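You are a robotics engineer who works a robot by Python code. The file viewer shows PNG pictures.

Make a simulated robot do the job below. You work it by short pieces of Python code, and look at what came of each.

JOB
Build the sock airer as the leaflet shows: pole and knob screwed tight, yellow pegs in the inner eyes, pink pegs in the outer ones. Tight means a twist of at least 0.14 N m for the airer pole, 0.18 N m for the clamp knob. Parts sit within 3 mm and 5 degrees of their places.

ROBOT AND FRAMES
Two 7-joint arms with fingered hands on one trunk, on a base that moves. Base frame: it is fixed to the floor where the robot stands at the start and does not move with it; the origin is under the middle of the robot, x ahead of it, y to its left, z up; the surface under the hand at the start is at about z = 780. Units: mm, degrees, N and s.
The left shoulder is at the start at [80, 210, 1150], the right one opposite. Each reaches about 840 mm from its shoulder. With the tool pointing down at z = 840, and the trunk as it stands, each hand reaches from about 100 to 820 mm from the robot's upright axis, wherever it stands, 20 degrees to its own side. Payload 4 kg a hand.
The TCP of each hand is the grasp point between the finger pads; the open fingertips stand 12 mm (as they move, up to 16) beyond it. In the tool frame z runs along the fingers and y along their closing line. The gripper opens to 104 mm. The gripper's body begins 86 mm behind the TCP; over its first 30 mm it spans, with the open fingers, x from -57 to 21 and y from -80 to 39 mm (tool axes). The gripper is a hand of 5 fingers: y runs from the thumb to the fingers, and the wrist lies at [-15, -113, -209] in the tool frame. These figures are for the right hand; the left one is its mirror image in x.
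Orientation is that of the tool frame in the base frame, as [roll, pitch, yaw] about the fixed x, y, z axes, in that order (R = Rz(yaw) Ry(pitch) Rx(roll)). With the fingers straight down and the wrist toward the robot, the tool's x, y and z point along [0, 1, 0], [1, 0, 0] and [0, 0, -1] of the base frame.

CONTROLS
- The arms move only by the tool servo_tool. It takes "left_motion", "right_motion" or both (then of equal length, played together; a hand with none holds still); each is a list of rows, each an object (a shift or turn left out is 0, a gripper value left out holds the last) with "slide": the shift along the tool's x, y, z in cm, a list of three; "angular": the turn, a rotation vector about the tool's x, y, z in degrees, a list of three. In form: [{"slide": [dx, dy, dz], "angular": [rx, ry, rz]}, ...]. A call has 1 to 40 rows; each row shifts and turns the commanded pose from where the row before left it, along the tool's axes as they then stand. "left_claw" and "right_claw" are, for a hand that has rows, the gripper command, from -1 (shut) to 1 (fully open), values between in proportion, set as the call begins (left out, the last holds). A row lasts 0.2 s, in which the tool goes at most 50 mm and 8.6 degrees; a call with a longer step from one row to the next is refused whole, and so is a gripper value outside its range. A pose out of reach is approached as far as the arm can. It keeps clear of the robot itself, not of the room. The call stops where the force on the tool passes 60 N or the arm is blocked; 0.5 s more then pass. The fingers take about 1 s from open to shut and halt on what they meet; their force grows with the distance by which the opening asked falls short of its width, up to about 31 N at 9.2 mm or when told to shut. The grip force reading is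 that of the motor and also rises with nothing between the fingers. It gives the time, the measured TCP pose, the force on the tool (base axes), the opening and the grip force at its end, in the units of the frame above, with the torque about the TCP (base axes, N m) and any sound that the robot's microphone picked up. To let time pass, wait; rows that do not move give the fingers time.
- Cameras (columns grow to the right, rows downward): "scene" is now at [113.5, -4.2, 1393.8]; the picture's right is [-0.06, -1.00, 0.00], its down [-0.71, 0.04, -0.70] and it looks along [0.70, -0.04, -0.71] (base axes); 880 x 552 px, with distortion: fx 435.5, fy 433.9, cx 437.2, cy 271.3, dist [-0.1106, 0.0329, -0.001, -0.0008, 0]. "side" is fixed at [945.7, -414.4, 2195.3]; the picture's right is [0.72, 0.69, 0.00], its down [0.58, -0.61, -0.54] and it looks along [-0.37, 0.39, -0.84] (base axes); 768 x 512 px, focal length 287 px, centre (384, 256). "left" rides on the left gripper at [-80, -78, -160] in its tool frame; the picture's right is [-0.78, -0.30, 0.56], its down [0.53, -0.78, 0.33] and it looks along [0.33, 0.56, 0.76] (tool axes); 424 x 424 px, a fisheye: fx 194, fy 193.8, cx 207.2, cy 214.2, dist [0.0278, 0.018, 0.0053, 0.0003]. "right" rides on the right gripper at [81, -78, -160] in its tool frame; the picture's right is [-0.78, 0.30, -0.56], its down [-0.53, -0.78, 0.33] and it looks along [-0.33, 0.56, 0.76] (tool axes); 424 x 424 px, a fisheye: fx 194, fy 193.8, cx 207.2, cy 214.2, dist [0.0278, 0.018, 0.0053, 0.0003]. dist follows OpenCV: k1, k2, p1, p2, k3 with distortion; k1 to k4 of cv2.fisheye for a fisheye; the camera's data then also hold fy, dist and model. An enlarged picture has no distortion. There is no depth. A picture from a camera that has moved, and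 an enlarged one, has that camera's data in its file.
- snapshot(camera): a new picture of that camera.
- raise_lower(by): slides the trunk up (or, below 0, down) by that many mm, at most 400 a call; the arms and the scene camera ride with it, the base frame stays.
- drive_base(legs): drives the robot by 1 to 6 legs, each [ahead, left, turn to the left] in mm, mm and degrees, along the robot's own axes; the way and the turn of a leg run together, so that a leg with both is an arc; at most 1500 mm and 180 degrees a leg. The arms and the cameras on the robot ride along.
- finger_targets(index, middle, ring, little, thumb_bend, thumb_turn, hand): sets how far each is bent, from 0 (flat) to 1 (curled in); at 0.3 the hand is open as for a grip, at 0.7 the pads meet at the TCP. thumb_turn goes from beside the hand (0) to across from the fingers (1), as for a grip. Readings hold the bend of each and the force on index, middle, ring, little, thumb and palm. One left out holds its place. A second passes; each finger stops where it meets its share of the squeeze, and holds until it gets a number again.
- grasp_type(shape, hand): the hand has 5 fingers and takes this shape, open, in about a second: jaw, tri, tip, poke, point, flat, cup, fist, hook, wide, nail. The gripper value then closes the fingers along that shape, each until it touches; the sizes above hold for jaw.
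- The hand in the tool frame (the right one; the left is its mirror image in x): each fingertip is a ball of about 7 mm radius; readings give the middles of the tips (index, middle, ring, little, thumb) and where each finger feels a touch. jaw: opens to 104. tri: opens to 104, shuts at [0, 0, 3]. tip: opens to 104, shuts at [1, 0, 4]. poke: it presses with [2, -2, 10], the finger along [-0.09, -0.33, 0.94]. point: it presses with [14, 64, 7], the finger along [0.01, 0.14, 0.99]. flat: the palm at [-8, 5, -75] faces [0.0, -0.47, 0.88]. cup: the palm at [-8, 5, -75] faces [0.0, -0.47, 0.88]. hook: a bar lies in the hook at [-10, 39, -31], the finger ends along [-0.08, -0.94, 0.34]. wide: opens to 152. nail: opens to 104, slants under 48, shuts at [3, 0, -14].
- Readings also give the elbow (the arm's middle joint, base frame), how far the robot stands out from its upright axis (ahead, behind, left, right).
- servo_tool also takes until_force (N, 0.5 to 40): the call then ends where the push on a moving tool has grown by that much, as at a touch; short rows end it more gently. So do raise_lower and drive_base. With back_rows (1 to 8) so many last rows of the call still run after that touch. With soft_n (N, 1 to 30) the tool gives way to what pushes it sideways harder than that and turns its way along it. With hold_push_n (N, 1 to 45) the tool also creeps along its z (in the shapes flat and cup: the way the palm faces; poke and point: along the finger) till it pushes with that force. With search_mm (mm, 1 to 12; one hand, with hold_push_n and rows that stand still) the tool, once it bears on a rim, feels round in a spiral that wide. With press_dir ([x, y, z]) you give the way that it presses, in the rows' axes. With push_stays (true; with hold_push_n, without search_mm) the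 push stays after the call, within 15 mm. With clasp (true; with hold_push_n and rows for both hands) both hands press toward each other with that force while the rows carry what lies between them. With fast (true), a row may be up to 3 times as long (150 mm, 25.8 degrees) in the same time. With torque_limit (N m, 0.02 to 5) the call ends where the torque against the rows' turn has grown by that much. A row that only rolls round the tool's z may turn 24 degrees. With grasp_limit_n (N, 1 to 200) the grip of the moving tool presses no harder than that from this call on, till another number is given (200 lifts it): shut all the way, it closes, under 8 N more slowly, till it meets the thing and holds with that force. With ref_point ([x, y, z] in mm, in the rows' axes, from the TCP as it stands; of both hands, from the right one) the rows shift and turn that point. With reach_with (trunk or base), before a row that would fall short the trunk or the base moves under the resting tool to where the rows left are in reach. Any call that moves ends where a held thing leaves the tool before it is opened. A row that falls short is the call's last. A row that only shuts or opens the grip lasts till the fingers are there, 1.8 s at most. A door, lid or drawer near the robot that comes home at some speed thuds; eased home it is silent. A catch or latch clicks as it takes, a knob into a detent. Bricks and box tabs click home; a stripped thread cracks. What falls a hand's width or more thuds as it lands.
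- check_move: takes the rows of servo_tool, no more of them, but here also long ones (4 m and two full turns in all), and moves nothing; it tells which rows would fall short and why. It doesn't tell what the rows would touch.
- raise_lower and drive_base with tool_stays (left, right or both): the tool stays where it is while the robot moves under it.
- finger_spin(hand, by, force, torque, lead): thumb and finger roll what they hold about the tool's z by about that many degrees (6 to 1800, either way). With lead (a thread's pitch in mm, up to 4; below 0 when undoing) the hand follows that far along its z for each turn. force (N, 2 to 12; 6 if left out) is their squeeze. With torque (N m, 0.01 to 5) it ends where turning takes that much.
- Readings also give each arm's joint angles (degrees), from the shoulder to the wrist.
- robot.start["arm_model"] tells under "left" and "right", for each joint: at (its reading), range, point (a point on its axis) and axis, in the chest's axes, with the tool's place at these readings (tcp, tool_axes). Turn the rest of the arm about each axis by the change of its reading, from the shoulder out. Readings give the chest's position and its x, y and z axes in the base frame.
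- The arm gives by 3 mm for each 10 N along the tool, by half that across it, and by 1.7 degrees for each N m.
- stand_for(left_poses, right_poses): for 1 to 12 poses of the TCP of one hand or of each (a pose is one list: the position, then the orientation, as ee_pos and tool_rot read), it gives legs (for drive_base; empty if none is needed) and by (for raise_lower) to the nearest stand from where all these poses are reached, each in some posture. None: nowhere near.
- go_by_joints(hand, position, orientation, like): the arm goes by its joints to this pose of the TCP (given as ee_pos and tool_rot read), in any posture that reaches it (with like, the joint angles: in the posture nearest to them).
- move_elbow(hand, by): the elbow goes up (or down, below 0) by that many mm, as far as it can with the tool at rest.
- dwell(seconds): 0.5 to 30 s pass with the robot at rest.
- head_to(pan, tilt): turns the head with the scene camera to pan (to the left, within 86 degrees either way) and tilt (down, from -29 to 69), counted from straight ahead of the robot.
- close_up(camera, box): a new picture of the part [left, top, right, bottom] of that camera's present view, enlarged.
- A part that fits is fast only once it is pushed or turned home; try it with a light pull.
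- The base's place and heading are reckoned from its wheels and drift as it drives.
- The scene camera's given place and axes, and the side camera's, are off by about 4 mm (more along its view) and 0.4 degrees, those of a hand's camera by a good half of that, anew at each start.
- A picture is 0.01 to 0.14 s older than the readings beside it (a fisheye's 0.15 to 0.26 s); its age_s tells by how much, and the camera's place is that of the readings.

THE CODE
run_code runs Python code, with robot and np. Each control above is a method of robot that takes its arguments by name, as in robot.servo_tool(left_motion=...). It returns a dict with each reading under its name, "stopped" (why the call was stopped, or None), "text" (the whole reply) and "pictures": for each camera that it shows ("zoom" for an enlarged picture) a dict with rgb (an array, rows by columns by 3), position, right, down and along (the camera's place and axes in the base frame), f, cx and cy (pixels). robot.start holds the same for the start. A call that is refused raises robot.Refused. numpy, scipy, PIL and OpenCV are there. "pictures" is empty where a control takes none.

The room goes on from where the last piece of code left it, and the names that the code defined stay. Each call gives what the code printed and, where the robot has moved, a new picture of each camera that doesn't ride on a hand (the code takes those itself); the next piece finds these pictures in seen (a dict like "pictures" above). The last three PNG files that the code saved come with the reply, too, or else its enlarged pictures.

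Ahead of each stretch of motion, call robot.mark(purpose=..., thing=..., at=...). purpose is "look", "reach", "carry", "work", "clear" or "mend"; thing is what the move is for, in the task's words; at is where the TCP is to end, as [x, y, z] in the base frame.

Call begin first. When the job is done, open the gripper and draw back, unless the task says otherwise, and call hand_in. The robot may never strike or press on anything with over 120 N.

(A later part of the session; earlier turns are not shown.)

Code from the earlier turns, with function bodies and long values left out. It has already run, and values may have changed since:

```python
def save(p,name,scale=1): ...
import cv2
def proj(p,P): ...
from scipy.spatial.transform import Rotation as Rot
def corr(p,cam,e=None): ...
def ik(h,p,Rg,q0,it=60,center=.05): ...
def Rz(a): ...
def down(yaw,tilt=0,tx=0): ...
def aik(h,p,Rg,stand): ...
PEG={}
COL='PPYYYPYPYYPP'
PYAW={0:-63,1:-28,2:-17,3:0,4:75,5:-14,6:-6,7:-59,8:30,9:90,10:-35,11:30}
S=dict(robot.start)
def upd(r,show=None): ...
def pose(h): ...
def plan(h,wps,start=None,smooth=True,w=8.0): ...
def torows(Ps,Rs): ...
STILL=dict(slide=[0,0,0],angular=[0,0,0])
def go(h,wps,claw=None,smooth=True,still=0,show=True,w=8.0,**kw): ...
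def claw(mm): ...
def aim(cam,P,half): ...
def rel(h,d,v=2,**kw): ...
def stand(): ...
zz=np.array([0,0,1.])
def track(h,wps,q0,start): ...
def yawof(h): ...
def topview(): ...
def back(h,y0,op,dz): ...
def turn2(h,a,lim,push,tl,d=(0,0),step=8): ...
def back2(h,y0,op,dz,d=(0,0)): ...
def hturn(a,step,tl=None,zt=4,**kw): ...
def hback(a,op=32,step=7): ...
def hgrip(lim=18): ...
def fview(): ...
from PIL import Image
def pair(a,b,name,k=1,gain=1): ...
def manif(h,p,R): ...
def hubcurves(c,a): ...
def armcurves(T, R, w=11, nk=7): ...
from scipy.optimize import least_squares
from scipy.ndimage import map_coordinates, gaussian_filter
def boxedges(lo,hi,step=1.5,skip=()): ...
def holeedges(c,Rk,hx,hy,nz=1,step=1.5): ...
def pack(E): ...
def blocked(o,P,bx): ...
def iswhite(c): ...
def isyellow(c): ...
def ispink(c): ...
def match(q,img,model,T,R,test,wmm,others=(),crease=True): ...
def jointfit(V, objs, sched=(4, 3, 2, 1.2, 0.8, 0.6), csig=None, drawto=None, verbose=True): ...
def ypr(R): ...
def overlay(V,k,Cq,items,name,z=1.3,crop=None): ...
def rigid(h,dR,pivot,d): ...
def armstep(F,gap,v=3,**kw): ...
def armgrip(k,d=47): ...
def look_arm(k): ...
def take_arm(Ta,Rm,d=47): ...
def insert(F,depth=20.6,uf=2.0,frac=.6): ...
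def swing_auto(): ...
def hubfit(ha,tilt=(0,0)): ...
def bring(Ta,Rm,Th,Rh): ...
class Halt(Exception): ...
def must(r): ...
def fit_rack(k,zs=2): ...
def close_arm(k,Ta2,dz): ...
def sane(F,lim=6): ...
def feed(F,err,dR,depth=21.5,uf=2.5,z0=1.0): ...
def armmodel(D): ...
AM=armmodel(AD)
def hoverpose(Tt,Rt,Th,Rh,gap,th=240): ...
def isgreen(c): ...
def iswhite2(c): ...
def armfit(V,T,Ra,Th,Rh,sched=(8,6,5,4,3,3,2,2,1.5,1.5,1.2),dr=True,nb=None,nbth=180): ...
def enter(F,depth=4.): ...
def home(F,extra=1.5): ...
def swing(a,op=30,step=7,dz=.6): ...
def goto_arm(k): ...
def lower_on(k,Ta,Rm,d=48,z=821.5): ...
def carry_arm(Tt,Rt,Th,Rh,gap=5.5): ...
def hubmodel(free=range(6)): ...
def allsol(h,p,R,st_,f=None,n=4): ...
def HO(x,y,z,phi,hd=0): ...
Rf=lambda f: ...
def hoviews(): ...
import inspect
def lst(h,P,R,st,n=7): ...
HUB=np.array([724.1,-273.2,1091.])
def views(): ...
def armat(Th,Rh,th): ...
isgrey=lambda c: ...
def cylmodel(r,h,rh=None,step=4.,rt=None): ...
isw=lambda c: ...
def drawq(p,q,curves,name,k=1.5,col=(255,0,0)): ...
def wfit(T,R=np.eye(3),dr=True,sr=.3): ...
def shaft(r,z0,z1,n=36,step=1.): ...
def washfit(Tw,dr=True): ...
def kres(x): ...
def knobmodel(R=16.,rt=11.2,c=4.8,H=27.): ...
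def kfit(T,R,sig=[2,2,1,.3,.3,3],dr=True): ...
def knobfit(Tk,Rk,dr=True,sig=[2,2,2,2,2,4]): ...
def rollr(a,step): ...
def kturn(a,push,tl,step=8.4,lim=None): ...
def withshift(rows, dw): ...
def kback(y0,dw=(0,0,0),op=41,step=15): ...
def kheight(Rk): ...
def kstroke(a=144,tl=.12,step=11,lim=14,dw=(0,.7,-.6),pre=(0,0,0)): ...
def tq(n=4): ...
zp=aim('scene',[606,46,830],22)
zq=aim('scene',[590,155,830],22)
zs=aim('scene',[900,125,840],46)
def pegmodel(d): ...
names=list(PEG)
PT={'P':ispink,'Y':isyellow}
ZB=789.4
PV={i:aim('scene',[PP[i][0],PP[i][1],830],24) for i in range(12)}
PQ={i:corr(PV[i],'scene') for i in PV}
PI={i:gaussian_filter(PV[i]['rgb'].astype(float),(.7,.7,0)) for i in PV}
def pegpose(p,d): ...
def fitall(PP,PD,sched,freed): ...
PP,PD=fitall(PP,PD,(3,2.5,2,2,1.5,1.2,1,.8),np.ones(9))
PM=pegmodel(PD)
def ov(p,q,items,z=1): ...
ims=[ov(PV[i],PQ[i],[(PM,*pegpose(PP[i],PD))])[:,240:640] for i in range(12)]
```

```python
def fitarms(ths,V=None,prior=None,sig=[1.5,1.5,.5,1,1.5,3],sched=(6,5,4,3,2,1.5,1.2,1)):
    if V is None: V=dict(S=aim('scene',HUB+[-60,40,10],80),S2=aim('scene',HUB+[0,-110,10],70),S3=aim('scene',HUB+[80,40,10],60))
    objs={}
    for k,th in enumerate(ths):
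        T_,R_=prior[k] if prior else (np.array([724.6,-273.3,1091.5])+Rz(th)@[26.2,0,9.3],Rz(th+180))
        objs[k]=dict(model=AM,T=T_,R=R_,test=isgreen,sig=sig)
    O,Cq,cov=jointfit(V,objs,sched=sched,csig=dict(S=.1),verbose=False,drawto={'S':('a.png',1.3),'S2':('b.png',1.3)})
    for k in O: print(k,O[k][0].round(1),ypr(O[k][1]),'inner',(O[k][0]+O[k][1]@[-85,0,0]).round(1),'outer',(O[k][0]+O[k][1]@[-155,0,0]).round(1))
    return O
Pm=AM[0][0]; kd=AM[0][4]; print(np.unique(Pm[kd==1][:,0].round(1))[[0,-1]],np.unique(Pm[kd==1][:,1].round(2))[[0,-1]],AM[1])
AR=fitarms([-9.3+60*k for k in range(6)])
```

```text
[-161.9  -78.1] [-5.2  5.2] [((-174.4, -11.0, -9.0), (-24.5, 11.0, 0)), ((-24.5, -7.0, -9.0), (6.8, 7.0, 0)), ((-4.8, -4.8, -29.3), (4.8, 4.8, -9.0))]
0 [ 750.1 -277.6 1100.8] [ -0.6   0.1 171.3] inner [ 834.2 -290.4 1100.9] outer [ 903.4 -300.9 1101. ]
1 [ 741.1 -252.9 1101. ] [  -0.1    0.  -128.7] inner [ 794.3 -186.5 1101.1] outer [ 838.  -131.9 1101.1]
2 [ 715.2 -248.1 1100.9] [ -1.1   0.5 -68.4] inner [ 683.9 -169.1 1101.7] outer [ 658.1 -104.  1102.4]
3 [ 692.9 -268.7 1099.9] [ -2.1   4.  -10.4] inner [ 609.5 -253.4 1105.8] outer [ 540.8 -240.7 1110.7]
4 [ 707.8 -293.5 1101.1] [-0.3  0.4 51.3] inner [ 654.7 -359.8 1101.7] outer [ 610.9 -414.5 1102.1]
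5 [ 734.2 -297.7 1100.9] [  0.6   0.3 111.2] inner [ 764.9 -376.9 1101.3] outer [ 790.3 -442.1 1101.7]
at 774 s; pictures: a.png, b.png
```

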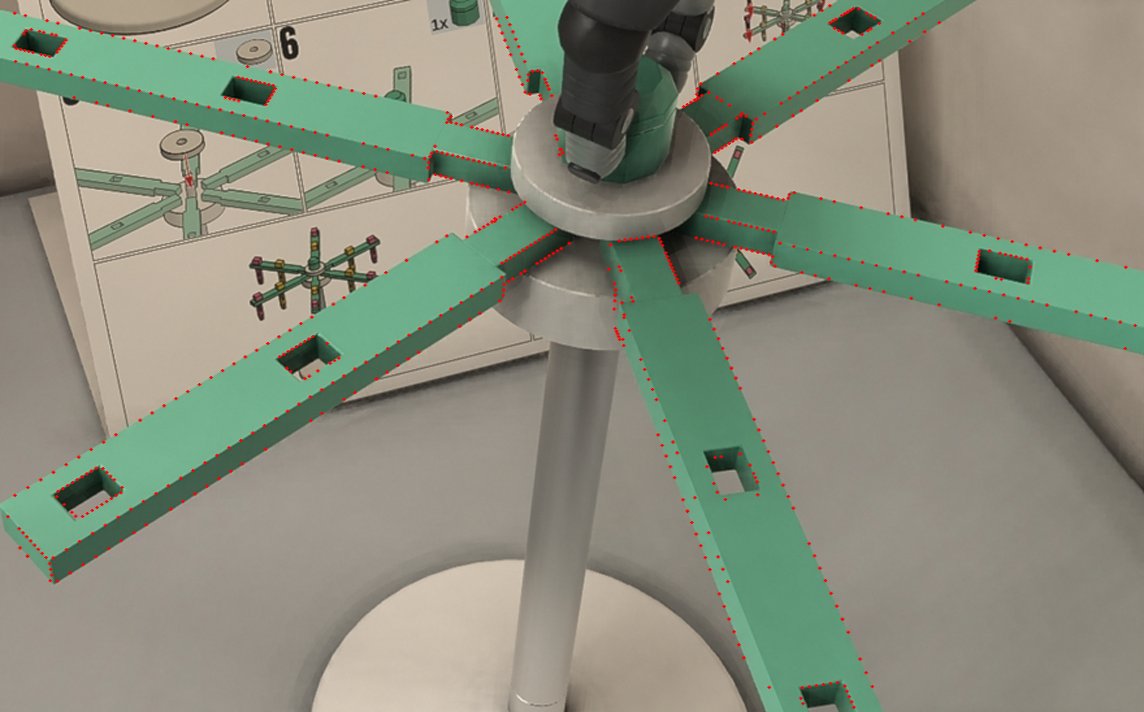

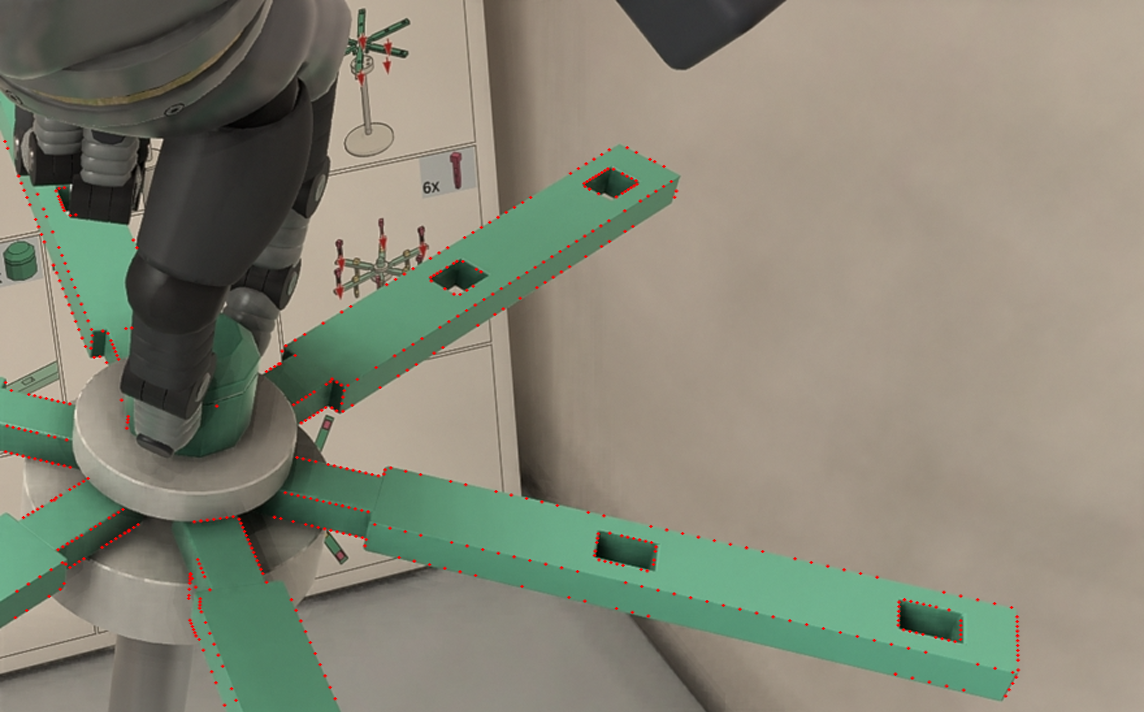

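```python
AX=np.array([724.6,-273.3,1101.3]); TH0=-8.7
EYE={(k,j):AX+Rz(TH0+60*k)@[(111.2,181.2)[j],0,0] for k in range(6) for j in (0,1)}
def wrap(a): return (a+180)%360-180
def mgn(h,p,y,st):
    r_=aik(h,np.array(p,float),down(y),st)
    if r_ is None: return -99,None,None
    Q,mg,E,Ec,W=r_; s=1 if h=='left' else -1
    ok=(Q[:,1]>-15)&(Q[:,5]<0)&(Q[:,2]<25)&(E[:,1]>-525)&((s*Ec[:,1]>130)|(Ec[:,0]>260))&((E[:,2]>940)|(E[:,0]<450))
    if p[2]>1050: ok&=(E[:,2]>1185)|(np.hypot(E[:,0]-724,E[:,1]+273)>300)
    if not ok.any(): return -50,None,None
    m=np.where(ok,mg,-99); i=m.argmax(); return m[i],Q[i],E[i]
s0=stand()
for cz in (1227,1310):
    st=(s0[0],s0[1],s0[2],cz); print('=== chest',cz)
    for h in ('left','right'):
        print(h)
        for key,e in EYE.items():
            out=[]
            for m in range(4):
                y=wrap(TH0+60*key[0]+90*m); a=min(mgn(h,[e[0],e[1],z],y,st)[0] for z in (1112,1190))
                if a>2: out.append('%s%d:%d'%('LS'[m%2],round(y),a))
            print('  eye',key,e[:2].round(),out)
        for i in PP:
            out=[]
            for m in range(4):
                y=wrap(PP[i][2]+90*m); a=min(mgn(h,[PP[i][0],PP[i][1],z],y,st)[0] for z in (866,950))
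                if a>2: out.append('%s%d:%d'%('LS'[m%2],round(y),a))
            if out: print('  peg',COL[i],i,PP[i][:2].round(),out)
```

```text
=== chest 1227
left
  eye (0, 0) [ 835. -290.] ['L-9:22']
  eye (0, 1) [ 904. -301.] []
  eye (1, 0) [ 794. -187.] ['L51:3', 'L-129:13', 'S-39:26']
  eye (1, 1) [ 838. -132.] ['L51:4', 'L-129:4', 'S-39:26']
  eye (2, 0) [ 684. -170.] ['S-159:10', 'L-69:27', 'S21:2']
  eye (2, 1) [ 659. -104.] ['S-159:11', 'L-69:26']
  eye (3, 0) [ 615. -256.] ['S-99:28', 'L-9:7']
  eye (3, 1) [ 545. -246.] ['L171:6', 'S-99:28', 'L-9:4']
  eye (4, 0) [ 655. -360.] ['L-129:20', 'S-39:21']
  eye (4, 1) [ 611. -415.] ['S-39:22']
  eye (5, 0) [ 765. -377.] ['L-69:27']
  eye (5, 1) [ 790. -442.] []
  peg P 0 [802. 123.] ['L-64:36', 'S26:33', 'L116:8', 'S-154:18']
  peg P 1 [880. 133.] ['L-25:44', 'S65:26', 'S-115:20']
  peg Y 2 [851.  94.] ['L-18:44', 'S72:22', 'S-108:33']
  peg Y 3 [915. 147.] ['L2:48', 'S92:21', 'S-88:26']
  peg Y 4 [955. 149.] ['L73:28', 'S-17:52']
  peg P 5 [932. 102.] ['L-16:53', 'S74:26']
  peg Y 6 [972. 103.] ['L-9:52', 'S81:8']
  peg P 7 [1010.  154.] ['S28:42']
  peg Y 8 [1013.   93.] ['L28:38']
  peg Y 9 [723. 287.] ['L89:20', 'S179:8', 'L-91:20', 'S-1:18']
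  peg P 10 [587. 151.] ['L-30:2', 'S60:3', 'L150:21', 'S-120:21']
  peg P 11 [606.  41.] ['L29:13', 'S119:18', 'L-151:35', 'S-61:11']
right
  eye (0, 0) [ 835. -290.] ['L-9:25', 'S-99:3']
  eye (0, 1) [ 904. -301.] ['L-9:28']
  eye (1, 0) [ 794. -187.] ['L51:28', 'S-39:12']
  eye (1, 1) [ 838. -132.] ['L51:28', 'S-39:14']
  eye (2, 0) [ 684. -170.] ['L111:16', 'S21:24']
  eye (2, 1) [ 659. -104.] ['L111:19', 'S21:22']
  eye (3, 0) [ 615. -256.] ['L-9:13', 'S81:17']
  eye (3, 1) [ 545. -246.] ['L-9:6', 'S81:10']
  eye (4, 0) [ 655. -360.] ['S-39:9', 'L51:8']
  eye (4, 1) [ 611. -415.] ['S-39:4', 'L51:4']
  eye (5, 0) [ 765. -377.] ['L-69:8', 'S21:28']
  eye (5, 1) [ 790. -442.] ['L-69:12', 'S21:28']
  peg P 0 [802. 123.] ['S26:35']
  peg P 10 [587. 151.] ['L-30:23', 'S60:51', 'L150:25']
  peg P 11 [606.  41.] ['L29:42', 'S119:45', 'L-151:9', 'S-61:18']
=== chest 1310
left
  eye (0, 0) [ 835. -290.] ['L-9:28', 'S-99:14']
  eye (0, 1) [ 904. -301.] ['L-9:12']
  eye (1, 0) [ 794. -187.] ['L51:10', 'L-129:22', 'S-39:33']
  eye (1, 1) [ 838. -132.] ['L51:11', 'L-129:17', 'S-39:35']
  eye (2, 0) [ 684. -170.] ['S-159:18', 'L-69:35', 'S21:9']
  eye (2, 1) [ 659. -104.] ['S-159:20', 'L-69:30', 'S21:7']
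  eye (3, 0) [ 615. -256.] ['L171:6', 'S-99:37', 'L-9:14']
  eye (3, 1) [ 545. -246.] ['L171:15', 'S-99:36', 'L-9:10']
  eye (4, 0) [ 655. -360.] ['L-129:29', 'S-39:28']
  eye (4, 1) [ 611. -415.] ['L-129:20', 'S-39:28']
  eye (5, 0) [ 765. -377.] ['L-69:37']
  eye (5, 1) [ 790. -442.] []
  peg P 0 [802. 123.] ['L-64:37', 'S26:36', 'L116:8', 'S-154:22']
  peg P 1 [880. 133.] ['L-25:48', 'S65:31']
  peg Y 2 [851.  94.] ['L-18:46', 'S72:27', 'S-108:29']
  peg Y 3 [915. 147.] ['L2:50', 'S92:21']
  peg Y 4 [955. 149.] ['L73:20', 'S-17:49']
  peg P 5 [932. 102.] ['L-16:56', 'S74:26']
  peg Y 6 [972. 103.] ['L-9:46']
  peg P 7 [1010.  154.] ['S28:28']
  peg Y 8 [1013.   93.] ['L28:22']
  peg Y 9 [723. 287.] ['L89:24', 'S179:3', 'L-91:23', 'S-1:11']
  peg P 10 [587. 151.] ['S60:5', 'L150:23', 'S-120:21']
  peg P 11 [606.  41.] ['L29:13', 'S119:17', 'L-151:36', 'S-61:12']
right
  eye (0, 0) [ 835. -290.] ['L-9:33', 'S81:19', 'S-99:10']
  eye (0, 1) [ 904. -301.] ['L-9:36']
  eye (1, 0) [ 794. -187.] ['L51:37', 'S-39:19']
  eye (1, 1) [ 838. -132.] ['L51:37', 'S-39:20']
  eye (2, 0) [ 684. -170.] ['L111:24', 'L-69:6', 'S21:32']
  eye (2, 1) [ 659. -104.] ['L111:28', 'L-69:5', 'S21:30']
  eye (3, 0) [ 615. -256.] ['L171:4', 'L-9:13', 'S81:20']
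  eye (3, 1) [ 545. -246.] ['L171:7', 'L-9:4', 'S81:14']
  eye (4, 0) [ 655. -360.] ['L-129:2', 'S-39:10', 'L51:17', 'S141:5']
  eye (4, 1) [ 611. -415.] ['L-129:2', 'S-39:5', 'L51:7', 'S141:4']
  eye (5, 0) [ 765. -377.] ['L-69:15', 'S21:35']
  eye (5, 1) [ 790. -442.] ['L-69:19', 'S21:36']
  peg P 0 [802. 123.] ['S26:18']
  peg P 10 [587. 151.] ['S60:59']
  peg P 11 [606.  41.] ['L29:45', 'S119:52', 'S-61:18']
at 774 s; pictures: none, as the robot has not moved
```

```python
ZT=ZB+80.2
GT={'left':np.array([-.5,-1.,-1.8]),'right':np.array([.5,-1.,-1.8])}   # head top in tool frame when held upright
def gpose(h,top,yaw,tilt=0):
    R=down(yaw,tilt); c=np.array(top,float)-[0,0,5.5]; return c-R@[GT[h][0],GT[h][1],3.7],R
JOB=[('left',2,-18,(5,0),-69,0),('left',3,-88,(3,0),-99,0),('left',4,-17,(1,0),-39,0),('left',8,28,(0,0),-9,0),('left',6,81,(4,0),-39,-12),('left',9,-91,(2,0),-69,0),
     ('left',5,-16,(2,1),-69,0),('left',7,28,(4,1),-39,0),('left',1,-115,(3,1),-99,0),('left',0,26,(1,1),-39,0)]
print(down(81,-12)[:,2])
def slerp(Ra,Rb,f): return Ra@Rot.from_rotvec(Rot.from_matrix(Ra.T@Rb).as_rotvec()*f).as_matrix()
def segdist(a,b,c):
    a,b,c=[np.array(v[:2],float) for v in (a,b,c)]; t=np.clip((c-a)@(b-a)/((b-a)@(b-a)),0,1); return np.linalg.norm(a+t*(b-a)-c)
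def path_to_peg(p0,R0,ph,Rh):
    m=np.array([p0[0]+(ph[0]-p0[0])*.55,-10,1150.]); z=1172 if segdist(p0,m,AX)<60 else 1150; m[2]=z-10
    u=(m-p0)*[1,1,0]; u/=np.linalg.norm(u)
    return [(np.array([p0[0],p0[1],max(z,p0[2])])+u*25,R0,25),(m,slerp(R0,Rh,.4),45),(ph+[0,-10,75]-(ph-m)*[.12,.12,0],Rh,45),(ph+[0,0,22],Rh,28),(ph,Rh,12)]
def path_to_eye(p0,R0,ph,Rh):
    m=np.array([p0[0]+(ph[0]-p0[0])*.45,-15,1195.]); z=1236 if segdist(m,ph,AX)<50 else 1210; m[2]=z-15
    u=(m-ph)*[1,1,0]; u/=np.linalg.norm(u)
    return [(p0+[0,0,30],R0,14),(p0+[0,0,110],R0,30),(m,slerp(R0,Rh,.65),42),(np.array([ph[0],ph[1],z])+u*28,Rh,42),(ph+[0,0,12],Rh,20),(ph,Rh,7)]
q=np.array(S['left_joint angles']); p,R=pose('left'); p=p+[0,0,45]
for (h,i,yp,key,ye,tl) in JOB:
    g,Rg=gpose(h,[PP[i][0],PP[i][1],ZT],yp,tl); e,Re=gpose(h,EYE[key]+[0,0,86.2],ye,tl)
    out=[]
    for wps in (path_to_peg(p,R,g+[0,0,26],Rg)+[(g,Rg,10)],None):
        if wps is None: wps=path_to_eye(g,Rg,e,Re)+[(e-[0,0,72],Re,20)]; p,R=g,Rg
        o=track(h,wps,q,(p,R)); q=o[-1][0]; Es=np.array([a[3] for a in o]); dE=np.hypot(Es[:,0]-724,Es[:,1]+273)
        out.append('n%d m%d e%.0f q%s elb%s lowE%d'%(len(o),min(a[2] for a in o),max(a[1] for a in o),q.round().astype(int).tolist(),Es[-1].round().astype(int).tolist(),Es[dE<300][:,2].min() if (dE<300).any() else 0))
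    p,R=e-[0,0,42],Re
    print(COL[i],i,key,'\n   ',out[0],'\n   ',out[1])
```

```text
[ 0.2 -0.  -1. ]
Y 2 (5, 0) 
    n24 m20 e0 q[60, 39, -68, 91, 30, -68, 11] elb[502, 290, 988] lowE0 
    n32 m17 e0 q[-22, 85, -39, 39, 48, -78, -5] elb[631, -22, 1185] lowE1184
Y 3 (3, 0) 
    n26 m16 e0 q[36, 64, -40, 29, 73, -88, -93] elb[626, 254, 1080] lowE1173 
    n32 m12 e0 q[5, 82, -60, 87, 83, -83, -5] elb[680, 110, 1172] lowE0
Y 4 (1, 0) 
    n27 m25 e0 q[44, 47, -45, 63, 36, -62, -7] elb[565, 261, 1013] lowE0 
    n28 m13 e0 q[14, 83, -61, 82, 56, -88, 34] elb[683, 159, 1181] lowE0
Y 8 (0, 0) 
    n24 m24 e0 q[19, 58, -41, 41, 5, -68, 56] elb[632, 176, 1056] lowE0 
    n31 m6 e0 q[-30, 78, -13, 46, -11, -95, 38] elb[594, -54, 1145] lowE1144
Y 6 (4, 0) 
    n26 m8 e0 q[-12, 57, 32, 39, -64, -80, 95] elb[597, 29, 1047] lowE1074 
    n37 m13 e0 q[-72, 76, 47, 74, -44, -88, -1] elb[384, -141, 1139] lowE1066
Y 9 (2, 0) 
    n29 m5 e0 q[15, 82, 111, 73, -79, -104, -166] elb[684, 127, 1191] lowE1337 
    n30 m2 e0 q[-73, 98, 76, 100, -63, -96, -77] elb[379, -151, 1261] lowE1362
P 5 (2, 1) 
    n23 m15 e0 q[-19, 52, 67, 71, -21, -68, -46] elb[568, 2, 1036] lowE1061 
    n28 m0 e15 q[-73, 104, 77, 112, -71, -99, -91] elb[375, -146, 1294] lowE1097
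P 7 (4, 1) 
    n26 m13 e0 q[-5, 57, 47, 45, -51, -56, 21] elb[612, 48, 1054] lowE1095 
    n38 m8 e0 q[-73, 77, 33, 56, -49, -88, 13] elb[385, -142, 1143] lowE1087
P 1 (3, 1) 
    n29 m6 e0 q[12, 74, 87, 23, -55, -103, -135] elb[673, 110, 1143] lowE1265 
    n32 m0 e17 q[-92, 100, 78, 100, -64, -101, -87] elb[282, -131, 1273] lowE1302
P 0 (1, 1) 
    n30 m10 e0 q[-55, 45, 89, 102, -45, -62, -1] elb[440, -60, 1014] lowE0 
    n27 m17 e0 q[-49, 85, 64, 80, -52, -90, -45] elb[501, -129, 1193] lowE1075
at 774 s; pictures: none, as the robot has not moved
```

```python
def track2(h,wps,q0,start,center=.02):
    Ps,Rs=plan(h,wps,start=start); q=np.array(q0,float); st=stand(); B=Rz(st[2]); o=np.array([st[0],st[1],st[3]]); out=[]
    for p_,R_ in zip(Ps,Rs):
        q,e,m,P=ik(h,B.T@(p_-o),B.T@R_,q,it=12,center=center*1.5); W=P@B.T+o; out.append((q,e,m,W[3],W[5],W[1],p_+R_@[-80 if h=='left' else 81,-78,-160]))
    return out
def dair(P):
    r=np.maximum(np.hypot(P[...,0]-AX[0],P[...,1]-AX[1])-203,0); dz=np.maximum(np.maximum(P[...,2]-1116,1033-P[...,2]),0); return np.hypot(r,dz)
def clear(o):
    t=np.linspace(0,1,7)[:,None]; d=1e9
    for a in o:
        d=min(d,dair(a[3]+t*(a[4]-a[3])).min()-48,dair(a[3]+t*(a[5]-a[3])).min()-58,dair(a[6])-28)
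    return d
def ypath_eye(p0,y0,ph,y1,tl,yl,ym,mx=None):
    m=np.array([p0[0]+(ph[0]-p0[0])*.45 if mx is None else mx,-15,1195.]); z=1236 if segdist(m,ph,AX)<50 else 1210; m[2]=z-15
    u=(m-ph)*[1,1,0]; u/=np.linalg.norm(u)
    return [(p0+[0,0,30],down(y0,tl),14),(p0+[0,0,105],down(y0,tl),30),(.6*(p0+[0,0,105])+.4*m,down(yl,tl),42),(m,down(ym,tl),42),(np.array([ph[0],ph[1],z])+u*28,down(y1,tl),42),(ph+[0,0,12],down(y1,tl),20),(ph,down(y1,tl),7)]
def summ(o): return 'n%d m%d e%.0f clr%d q%s elb%s'%(len(o),min(a[2] for a in o),max(a[1] for a in o),clear(o),o[-1][0].round().astype(int).tolist(),o[-1][3].round().astype(int).tolist())
qh=np.array([5,82,-60,87,70,-85,10.]); ph0=np.array([684,-170,1145.])
for (i,yp,tl,cands) in [(8,28,0,[((5,0),-69),((2,0),-69),((0,0),-9)]),(6,81,-12,[((4,0),-39),((1,0),-39)]),(6,81,0,[((4,0),-39),((1,0),-39)]),(2,-18,0,[((0,0),-9)]),(9,-91,0,[((2,0),-69),((5,0),-69)]),(9,89,0,[((0,0),-9)])]:
    g,Rg=gpose('left',[PP[i][0],PP[i][1],ZT],yp,tl)
    o=track2('left',path_to_peg(ph0,down(-69),g+[0,0,26],Rg)+[(g,Rg,10)],qh,(ph0,down(-69))); print(COL[i],i,yp,tl,summ(o)); q1=o[-1][0]
    for key,ye in cands:
        e,Re=gpose('left',EYE[key]+[0,0,86.2],ye,tl)
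        for (f1,f2) in ((.3,.65),(.6,1.),(1.,1.)):
            o=track2('left',ypath_eye(g,yp,e,ye,tl,yp+(ye-yp)*f1,yp+(ye-yp)*f2)+[(e-[0,0,72],Re,20)],q1,(g,Rg)); print('     ',key,f1,f2,summ(o))
```

```text
Y 8 28 0 n26 m24 e0 clr76 q[19, 59, -43, 41, 6, -68, 56] elb[634, 179, 1058]
      (5, 0) 0.3 0.65 n35 m10 e0 clr26 q[-24, 84, -33, 39, 41, -79, -7] elb[623, -31, 1176]
      (5, 0) 0.6 1.0 n39 m12 e0 clr29 q[-23, 84, -34, 39, 43, -79, -7] elb[626, -29, 1178]
      (5, 0) 1.0 1.0 n43 m12 e0 clr29 q[-23, 84, -34, 39, 43, -79, -7] elb[626, -28, 1178]
      (2, 0) 0.3 0.65 n32 m7 e0 clr101 q[23, 83, -63, 100, 75, -83, 19] elb[678, 205, 1182]
      (2, 0) 0.6 1.0 n36 m10 e0 clr105 q[23, 83, -63, 100, 75, -83, 19] elb[678, 206, 1182]
      (2, 0) 1.0 1.0 n41 m12 e0 clr111 q[23, 83, -63, 100, 75, -83, 19] elb[678, 206, 1182]
      (0, 0) 0.3 0.65 n31 m6 e0 clr3 q[-29, 78, -15, 46, -9, -95, 39] elb[599, -50, 1146]
      (0, 0) 0.6 1.0 n31 m8 e0 clr13 q[-25, 80, -26, 46, 1, -95, 43] elb[615, -34, 1154]
      (0, 0) 1.0 1.0 n33 m9 e0 clr14 q[-25, 80, -27, 46, 2, -95, 43] elb[617, -33, 1155]
Y 6 81 -12 n33 m10 e0 clr57 q[15, 60, -51, 39, 4, -91, 115] elb[642, 161, 1068]
      (4, 0) 0.3 0.65 n38 m0 e28 clr4 q[-72, 75, 47, 74, -43, -89, -1] elb[385, -140, 1137]
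      (4, 0) 0.6 1.0 n42 m3 e0 clr53 q[-14, 82, -59, 74, 48, -86, 56] elb[654, 19, 1176]
      (4, 0) 1.0 1.0 n47 m11 e0 clr53 q[-14, 82, -60, 74, 48, -86, 56] elb[654, 19, 1176]
      (1, 0) 0.3 0.65 n34 m0 e0 clr72 q[11, 71, -44, 82, 51, -91, 28] elb[667, 143, 1117]
      (1, 0) 0.6 1.0 n37 m10 e0 clr72 q[16, 77, -54, 82, 59, -85, 32] elb[676, 170, 1147]
      (1, 0) 1.0 1.0 n41 m12 e0 clr72 q[17, 77, -54, 82, 60, -85, 33] elb[676, 172, 1149]
Y 6 81 0 n33 m9 e0 clr74 q[5, 73, -62, 12, 23, -88, 106] elb[669, 114, 1128]
      (4, 0) 0.3 0.65 n38 m0 e19 clr58 q[-20, 88, -65, 68, 46, -92, 54] elb[643, -8, 1206]
      (4, 0) 0.6 1.0 n42 m8 e0 clr58 q[-20, 88, -65, 68, 46, -92, 54] elb[643, -8, 1205]
      (4, 0) 1.0 1.0 n47 m9 e0 clr58 q[-20, 88, -65, 68, 46, -92, 54] elb[643, -8, 1205]
      (1, 0) 0.3 0.65 n34 m3 e0 clr80 q[14, 84, -62, 82, 56, -87, 35] elb[684, 161, 1184]
      (1, 0) 0.6 1.0 n37 m9 e0 clr80 q[14, 83, -61, 82, 56, -87, 35] elb[684, 160, 1182]
      (1, 0) 1.0 1.0 n41 m9 e0 clr80 q[14, 83, -61, 82, 56, -87, 35] elb[683, 160, 1182]
Y 2 -18 0 n22 m24 e0 clr64 q[59, 37, -66, 91, 29, -69, 9] elb[500, 282, 982]
      (0, 0) 0.3 0.65 n30 m10 e0 clr61 q[-16, 87, -54, 46, 30, -92, 54] elb[651, 6, 1199]
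      (0, 0) 0.6 1.0 n30 m9 e0 clr62 q[-16, 87, -54, 46, 30, -92, 54] elb[651, 6, 1200]
      (0, 0) 1.0 1.0 n30 m8 e0 clr62 q[-16, 87, -54, 46, 30, -92, 54] elb[651, 6, 1200]
Y 9 -91 0 n24 m17 e0 clr156 q[88, 58, -78, 73, 92, -94, -94] elb[440, 393, 1062]
      (2, 0) 0.3 0.65 n31 m15 e0 clr129 q[23, 84, -63, 100, 76, -82, 19] elb[678, 207, 1185]
      (2, 0) 0.6 1.0 n31 m15 e0 clr129 q[23, 84, -63, 100, 76, -82, 19] elb[678, 207, 1185]
      (2, 0) 1.0 1.0 n31 m15 e0 clr129 q[23, 84, -63, 100, 76, -82, 19] elb[678, 207, 1185]
      (5, 0) 0.3 0.65 n36 m15 e0 clr37 q[-22, 85, -40, 39, 49, -78, -5] elb[632, -21, 1186]
      (5, 0) 0.6 1.0 n36 m15 e0 clr37 q[-22, 85, -40, 39, 48, -78, -5] elb[632, -21, 1186]
      (5, 0) 1.0 1.0 n36 m15 e0 clr37 q[-22, 85, -40, 39, 48, -78, -5] elb[632, -21, 1186]
Y 9 89 0 n33 m12 e0 clr96 q[73, 76, -111, 100, 47, -101, 139] elb[528, 404, 1159]
      (0, 0) 0.3 0.65 n34 m6 e0 clr70 q[-15, 88, -58, 46, 34, -91, 56] elb[654, 11, 1208]
      (0, 0) 0.6 1.0 n38 m9 e0 clr68 q[-15, 88, -57, 46, 33, -92, 55] elb[653, 10, 1206]
      (0, 0) 1.0 1.0 n43 m9 e0 clr68 q[-15, 88, -57, 46, 33, -92, 55] elb[653, 10, 1206]
at 774 s; pictures: none, as the robot has not moved
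```

```python
def safe(h,wps,mclr=15):
    o=track2(h,wps,S[h+'_joint angles'],pose(h)); print('sim',summ(o))
    rows=torows(*plan(h,wps)); 
    if len(rows)>40:
        Ps,Rs=plan(h,wps); idx=np.unique(np.round(np.linspace(0,len(Ps)-1,40)).astype(int)); rows=torows(Ps[idx],Rs[idx])
    t=robot.check_move(**{h+'_motion':rows})['text']
    if 'every row is in reach' not in t: raise Halt(t[:400])
    if clear(o)<mclr: raise Halt('clearance')
def pegfit(h,T,R,col,others=(),sig=[3,3,.7,.2,.2,3],sched=(6,5,4,3,2,1.5,1,.8),useS=True,dr=True):
    k=h[0].upper(); V={k:aim(h,T+R@[0,0,-30],52)}
    if useS: V['S']=aim('scene',T+R@[0,0,-35],26)
    objs=dict(p=dict(model=PM,T=np.array(T,float),R=R,test=PT[col],sig=sig,crease=False))
    for j in others: objs['o%d'%j]=dict(model=PM,T=pegpose(PP[j],PD)[0],R=Rz(PP[j][2]),test=PT[COL[j]],sig=[2,2,.7,.2,.2,2],crease=False,views='')
    O,Cq,cov=jointfit(V,objs,sched=sched,csig={k:.05,'S':2.})
    pl,Rl=pose(h); T_,R_=O['p']; ih=Rl.T@(T_-pl)
    print('peg',T_.round(1),ypr(R_),'in hand',ih.round(1),'tip',(Rl.T@(T_+R_@[0,0,-80.2]-pl)).round(1))
    if dr:
        ims=[ov(V[k],Cq[k],[(PM,T_,R_)],2)]
        if useS: ims.append(cv2.resize(ov(V['S'],Cq['S'],[(PM,T_,R_)],1)[:,160:720],None,fx=848/548,fy=848/548)[:848])
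        hh=min(a.shape[0] for a in ims); Image.fromarray(np.concatenate([a[:hh] for a in ims],1)).save('a.png')
    return T_,R_,ih
NAME={'Y':'yellow peg','P':'pink peg'}
def topeg(h,i,yp,tl=0,op=32,wps=None):
    g,Rg=gpose(h,[PP[i][0],PP[i][1],ZT],yp,tl); p,R=pose(h)
    wps=wps or path_to_peg(p,R,g+[0,0,27],Rg); safe(h,wps)
    robot.mark(purpose='reach',thing=NAME[COL[i]],at=g.round().tolist())
    must(go(h,wps,claw=claw(op),still=1)); print('elbow',S[h+'_elbow'],S[h+'_fingertips'])
    return pegfit(h,*pegpose(PP[i],PD),COL[i])
pl,Rl=pose('left')
robot.mark(purpose='clear',thing='clamp knob',at=(pl+[0,0,45]).tolist())
must(go('left',[(pl+[0,0,1],None,1),(pl+[0,0,2],None,1),(pl+[0,0,3],None,1),(pl+[0,0,12],None,9),(pl+[0,4,45],None,17)],claw=claw(44),smooth=False,show=False,grasp_limit_n=10))
must(upd(robot.grasp_type(shape='tip',hand='left')))
res=topeg('left',2,-18)
save(aim('scene',HUB+[0,0,20],40),'b.png')
```

```text
sim n21 m20 e0 clr63 q[62, 46, -73, 94, 35, -69, 16] elb[518, 314, 1015]
left p [853.6, 93.5, 894.2] r [179.7, 0.1, 72.0] F [0.6, -0.1, 0.5] T [0.0, -0.02, 0.01] open 33.0 g 0.2 q [64.2, 70.6, -97.9, 93.7, 48.2, -52.2, 37.6] cz 1228.0
elbow [558.0, 374.4, 1125.5] [[-0.5, 22.8, 4.1], [8.8, -2.8, -47.4], [25.0, -6.8, -56.3], [37.4, -9.4, -62.0], [-0.3, -24.2, 2.8]]
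fit [('p', 'L', 81, 0.07), ('p', 'S', 97, 0.03)]
cam {'L': array([-0.,  0., -0.]), 'S': array([ 1.1, -1. ,  0.2])}
peg [852.3  92.8 869.9] [ -0.1  -0.  -18.5] in hand [-1.1 -1.2 24.3] tip [ -1.   -1.5 104.5]
at 783 s; pictures: scene, side, a.png, b.png
```

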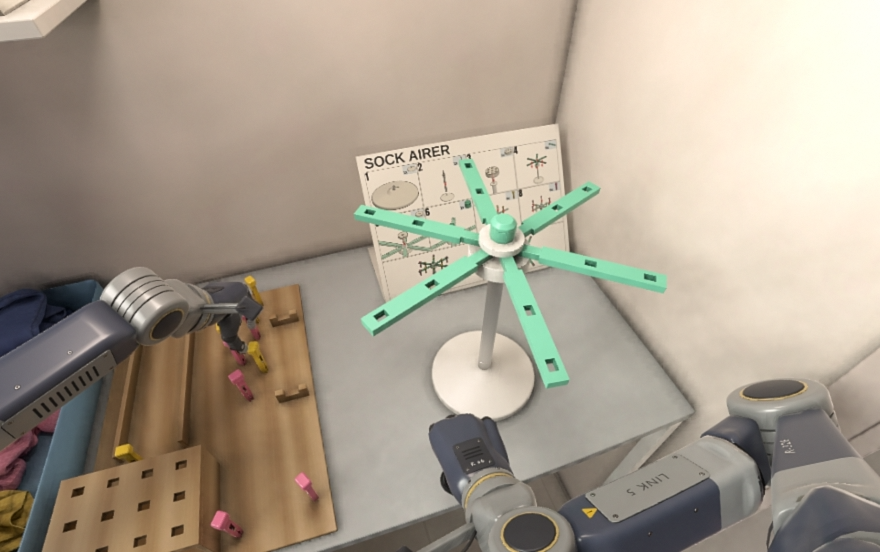

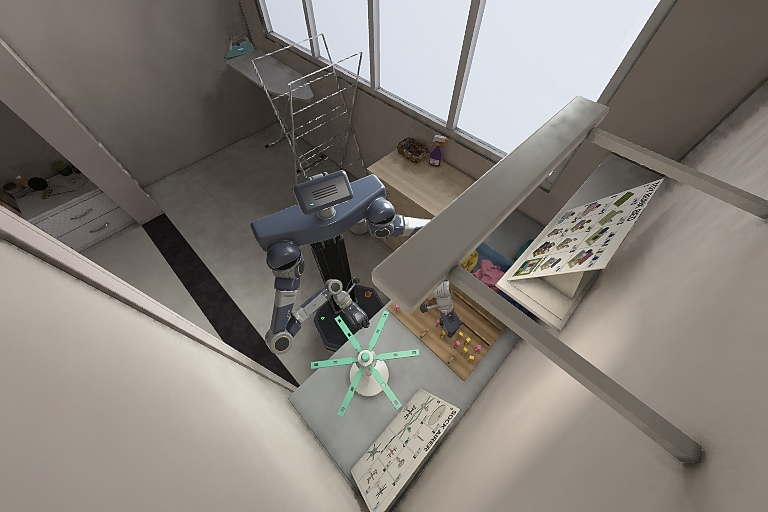

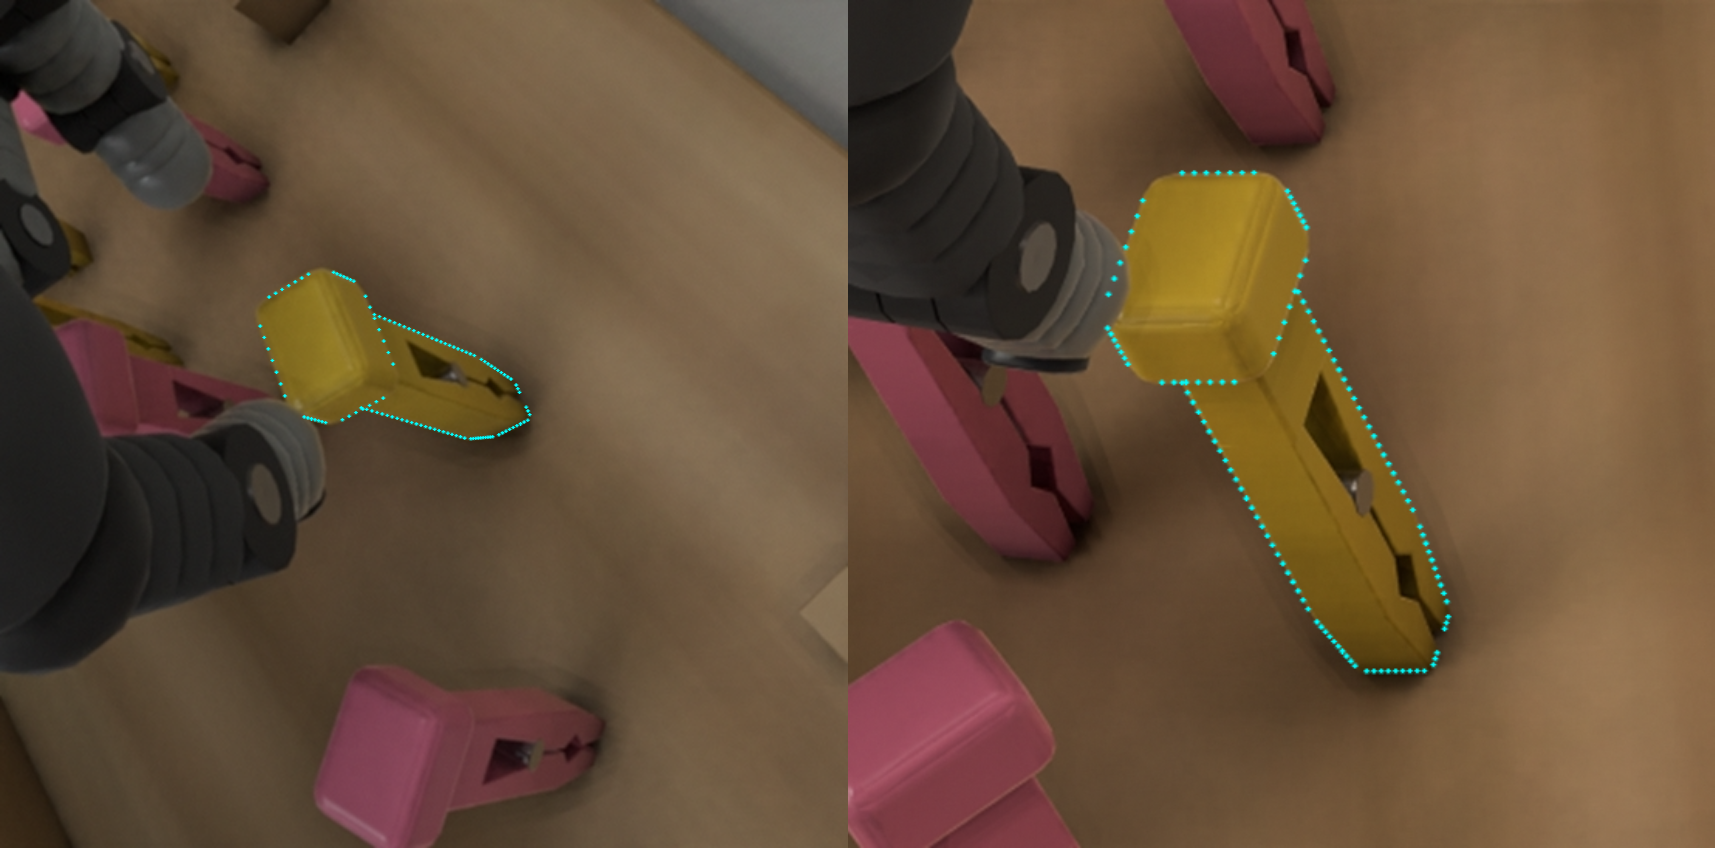

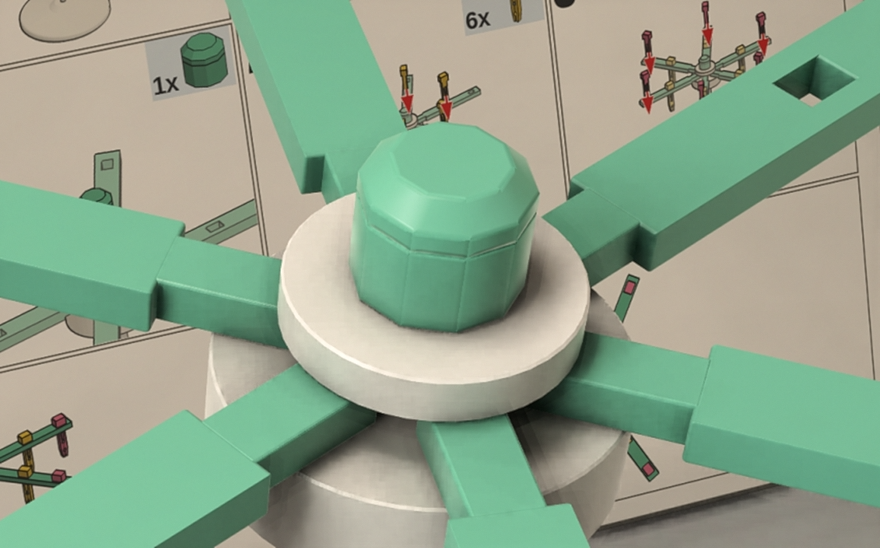

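```python
V=dict(S=aim('scene',HUB+[-100,40,10],90),S2=aim('scene',HUB+[0,-110,10],70),S3=aim('scene',HUB+[80,40,10],70))
AR=fitarms([-8.7+60*k for k in range(6)],V=V,sig=[1,1,.3,.4,.4,2],sched=(4,3,2,1.5,1.2,1))
def pick(h,i,res,lim=10,op=32,lift=14):
    T_,R_,ih=res; pl,Rl=pose(h); c=T_-[0,0,5.5]; d=c-(pl+Rl@[GT[h][0],GT[h][1],3.7])
    dy=wrap(ypr(R_)[2]-yawof(h)); dy=(dy+45)%90-45; R1=Rz(np.clip(dy,-6,6))@Rl; print('move',d.round(1),round(dy,1))
    assert np.hypot(d[0],d[1])<7 and -36<d[2]<-18
    must(go(h,[(pl+[d[0],d[1],-7],R1,7),(pl+d+[0,0,4],R1,8),(pl+d,R1,4)],claw=claw(op),smooth=False,show=False))
    r=must(upd(robot.servo_tool(**{h+'_motion':[STILL]*2,h+'_claw':-1},grasp_limit_n=lim))); print('grip',S[h+'_opening'],S[h+'_finger forces'],r.get(h+'_touch'))
    return r
r=pick('left',2,res)
robot.mark(purpose='carry',thing='yellow peg',at=(EYE[0,0]+[0,0,13]).round().tolist())
r=must(rel('left',(0,0,14),5,claw=-1)); print(S['left_finger forces'],r.get('left_touch'),S['left_fingertips'])
pl,Rl=pose('left'); res=pegfit('left',pl+Rl@GT['left'],res[1],'Y',sig=[2,2,2,3,3,3],sched=(4,3,2,1.5,1,.8))
```

```text
0 [ 750.2 -277.4 1100.8] [ -0.1   0.2 171.3] inner [ 834.2 -290.2 1101.2] outer [ 903.4 -300.7 1101.4]
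1 [ 741.1 -252.9 1100.9] [   0.     0.  -128.6] inner [ 794.2 -186.5 1100.9] outer [ 837.9 -131.8 1100.9]
2 [ 715.2 -248.5 1100.9] [ -0.3  -0.1 -68.8] inner [ 684.4 -169.3 1100.8] outer [ 659.1 -104.1 1100.7]
3 [ 698.3 -269.  1100.8] [-0.2  0.2 -8.8] inner [ 614.3 -256.1 1101.2] outer [ 545.1 -245.4 1101.5]
4 [ 707.9 -293.8 1100.9] [-0.2  0.3 51.3] inner [ 654.7 -360.2 1101.4] outer [ 611.  -414.8 1101.8]
5 [ 734.3 -297.7 1100.9] [  0.3   0.3 111.2] inner [ 765.1 -376.9 1101.4] outer [ 790.4 -442.2 1101.8]
move [ -0.2  -0.6 -26.1] -0.5
grip 13.7 [9.8, 0.0, 0.1, 0.1, 9.8, 0.0] [[-0.2, 8.9, 3.9], None, None, None, [0.1, -11.3, 3.0]]
left p [854.7, 94.0, 881.6] r [179.8, 0.0, 71.5] F [-0.1, -0.6, -0.4] T [-0.01, 0.02, -0.03] open 15.9 g 10.8 q [64.2, 68.9, -98.4, 92.5, 47.2, -51.1, 36.5] cz 1228.0
[9.2, 0.0, 0.0, 0.0, 9.2, 0.1] [[0.1, 8.5, 3.9], None, None, None, [-0.5, -10.4, 2.8]] [[0.2, 14.0, 3.8], [8.7, -2.1, -59.0], [24.9, -4.8, -65.6], [36.9, -5.9, -71.0], [0.2, -16.0, 3.9]]
fit [('p', 'L', 79, 0.05), ('p', 'S', 89, 0.03)]
cam {'L': array([ 0., -0., -0.]), 'S': array([-0.9,  1.2, -0.2])}
peg [853.   94.4 883.7] [  0.1   0.9 -18.9] in hand [-0.2 -1.7 -2.1] tip [ 0.  -3.2 78.1]
at 787 s; pictures: scene, side, b.png, a.png
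```

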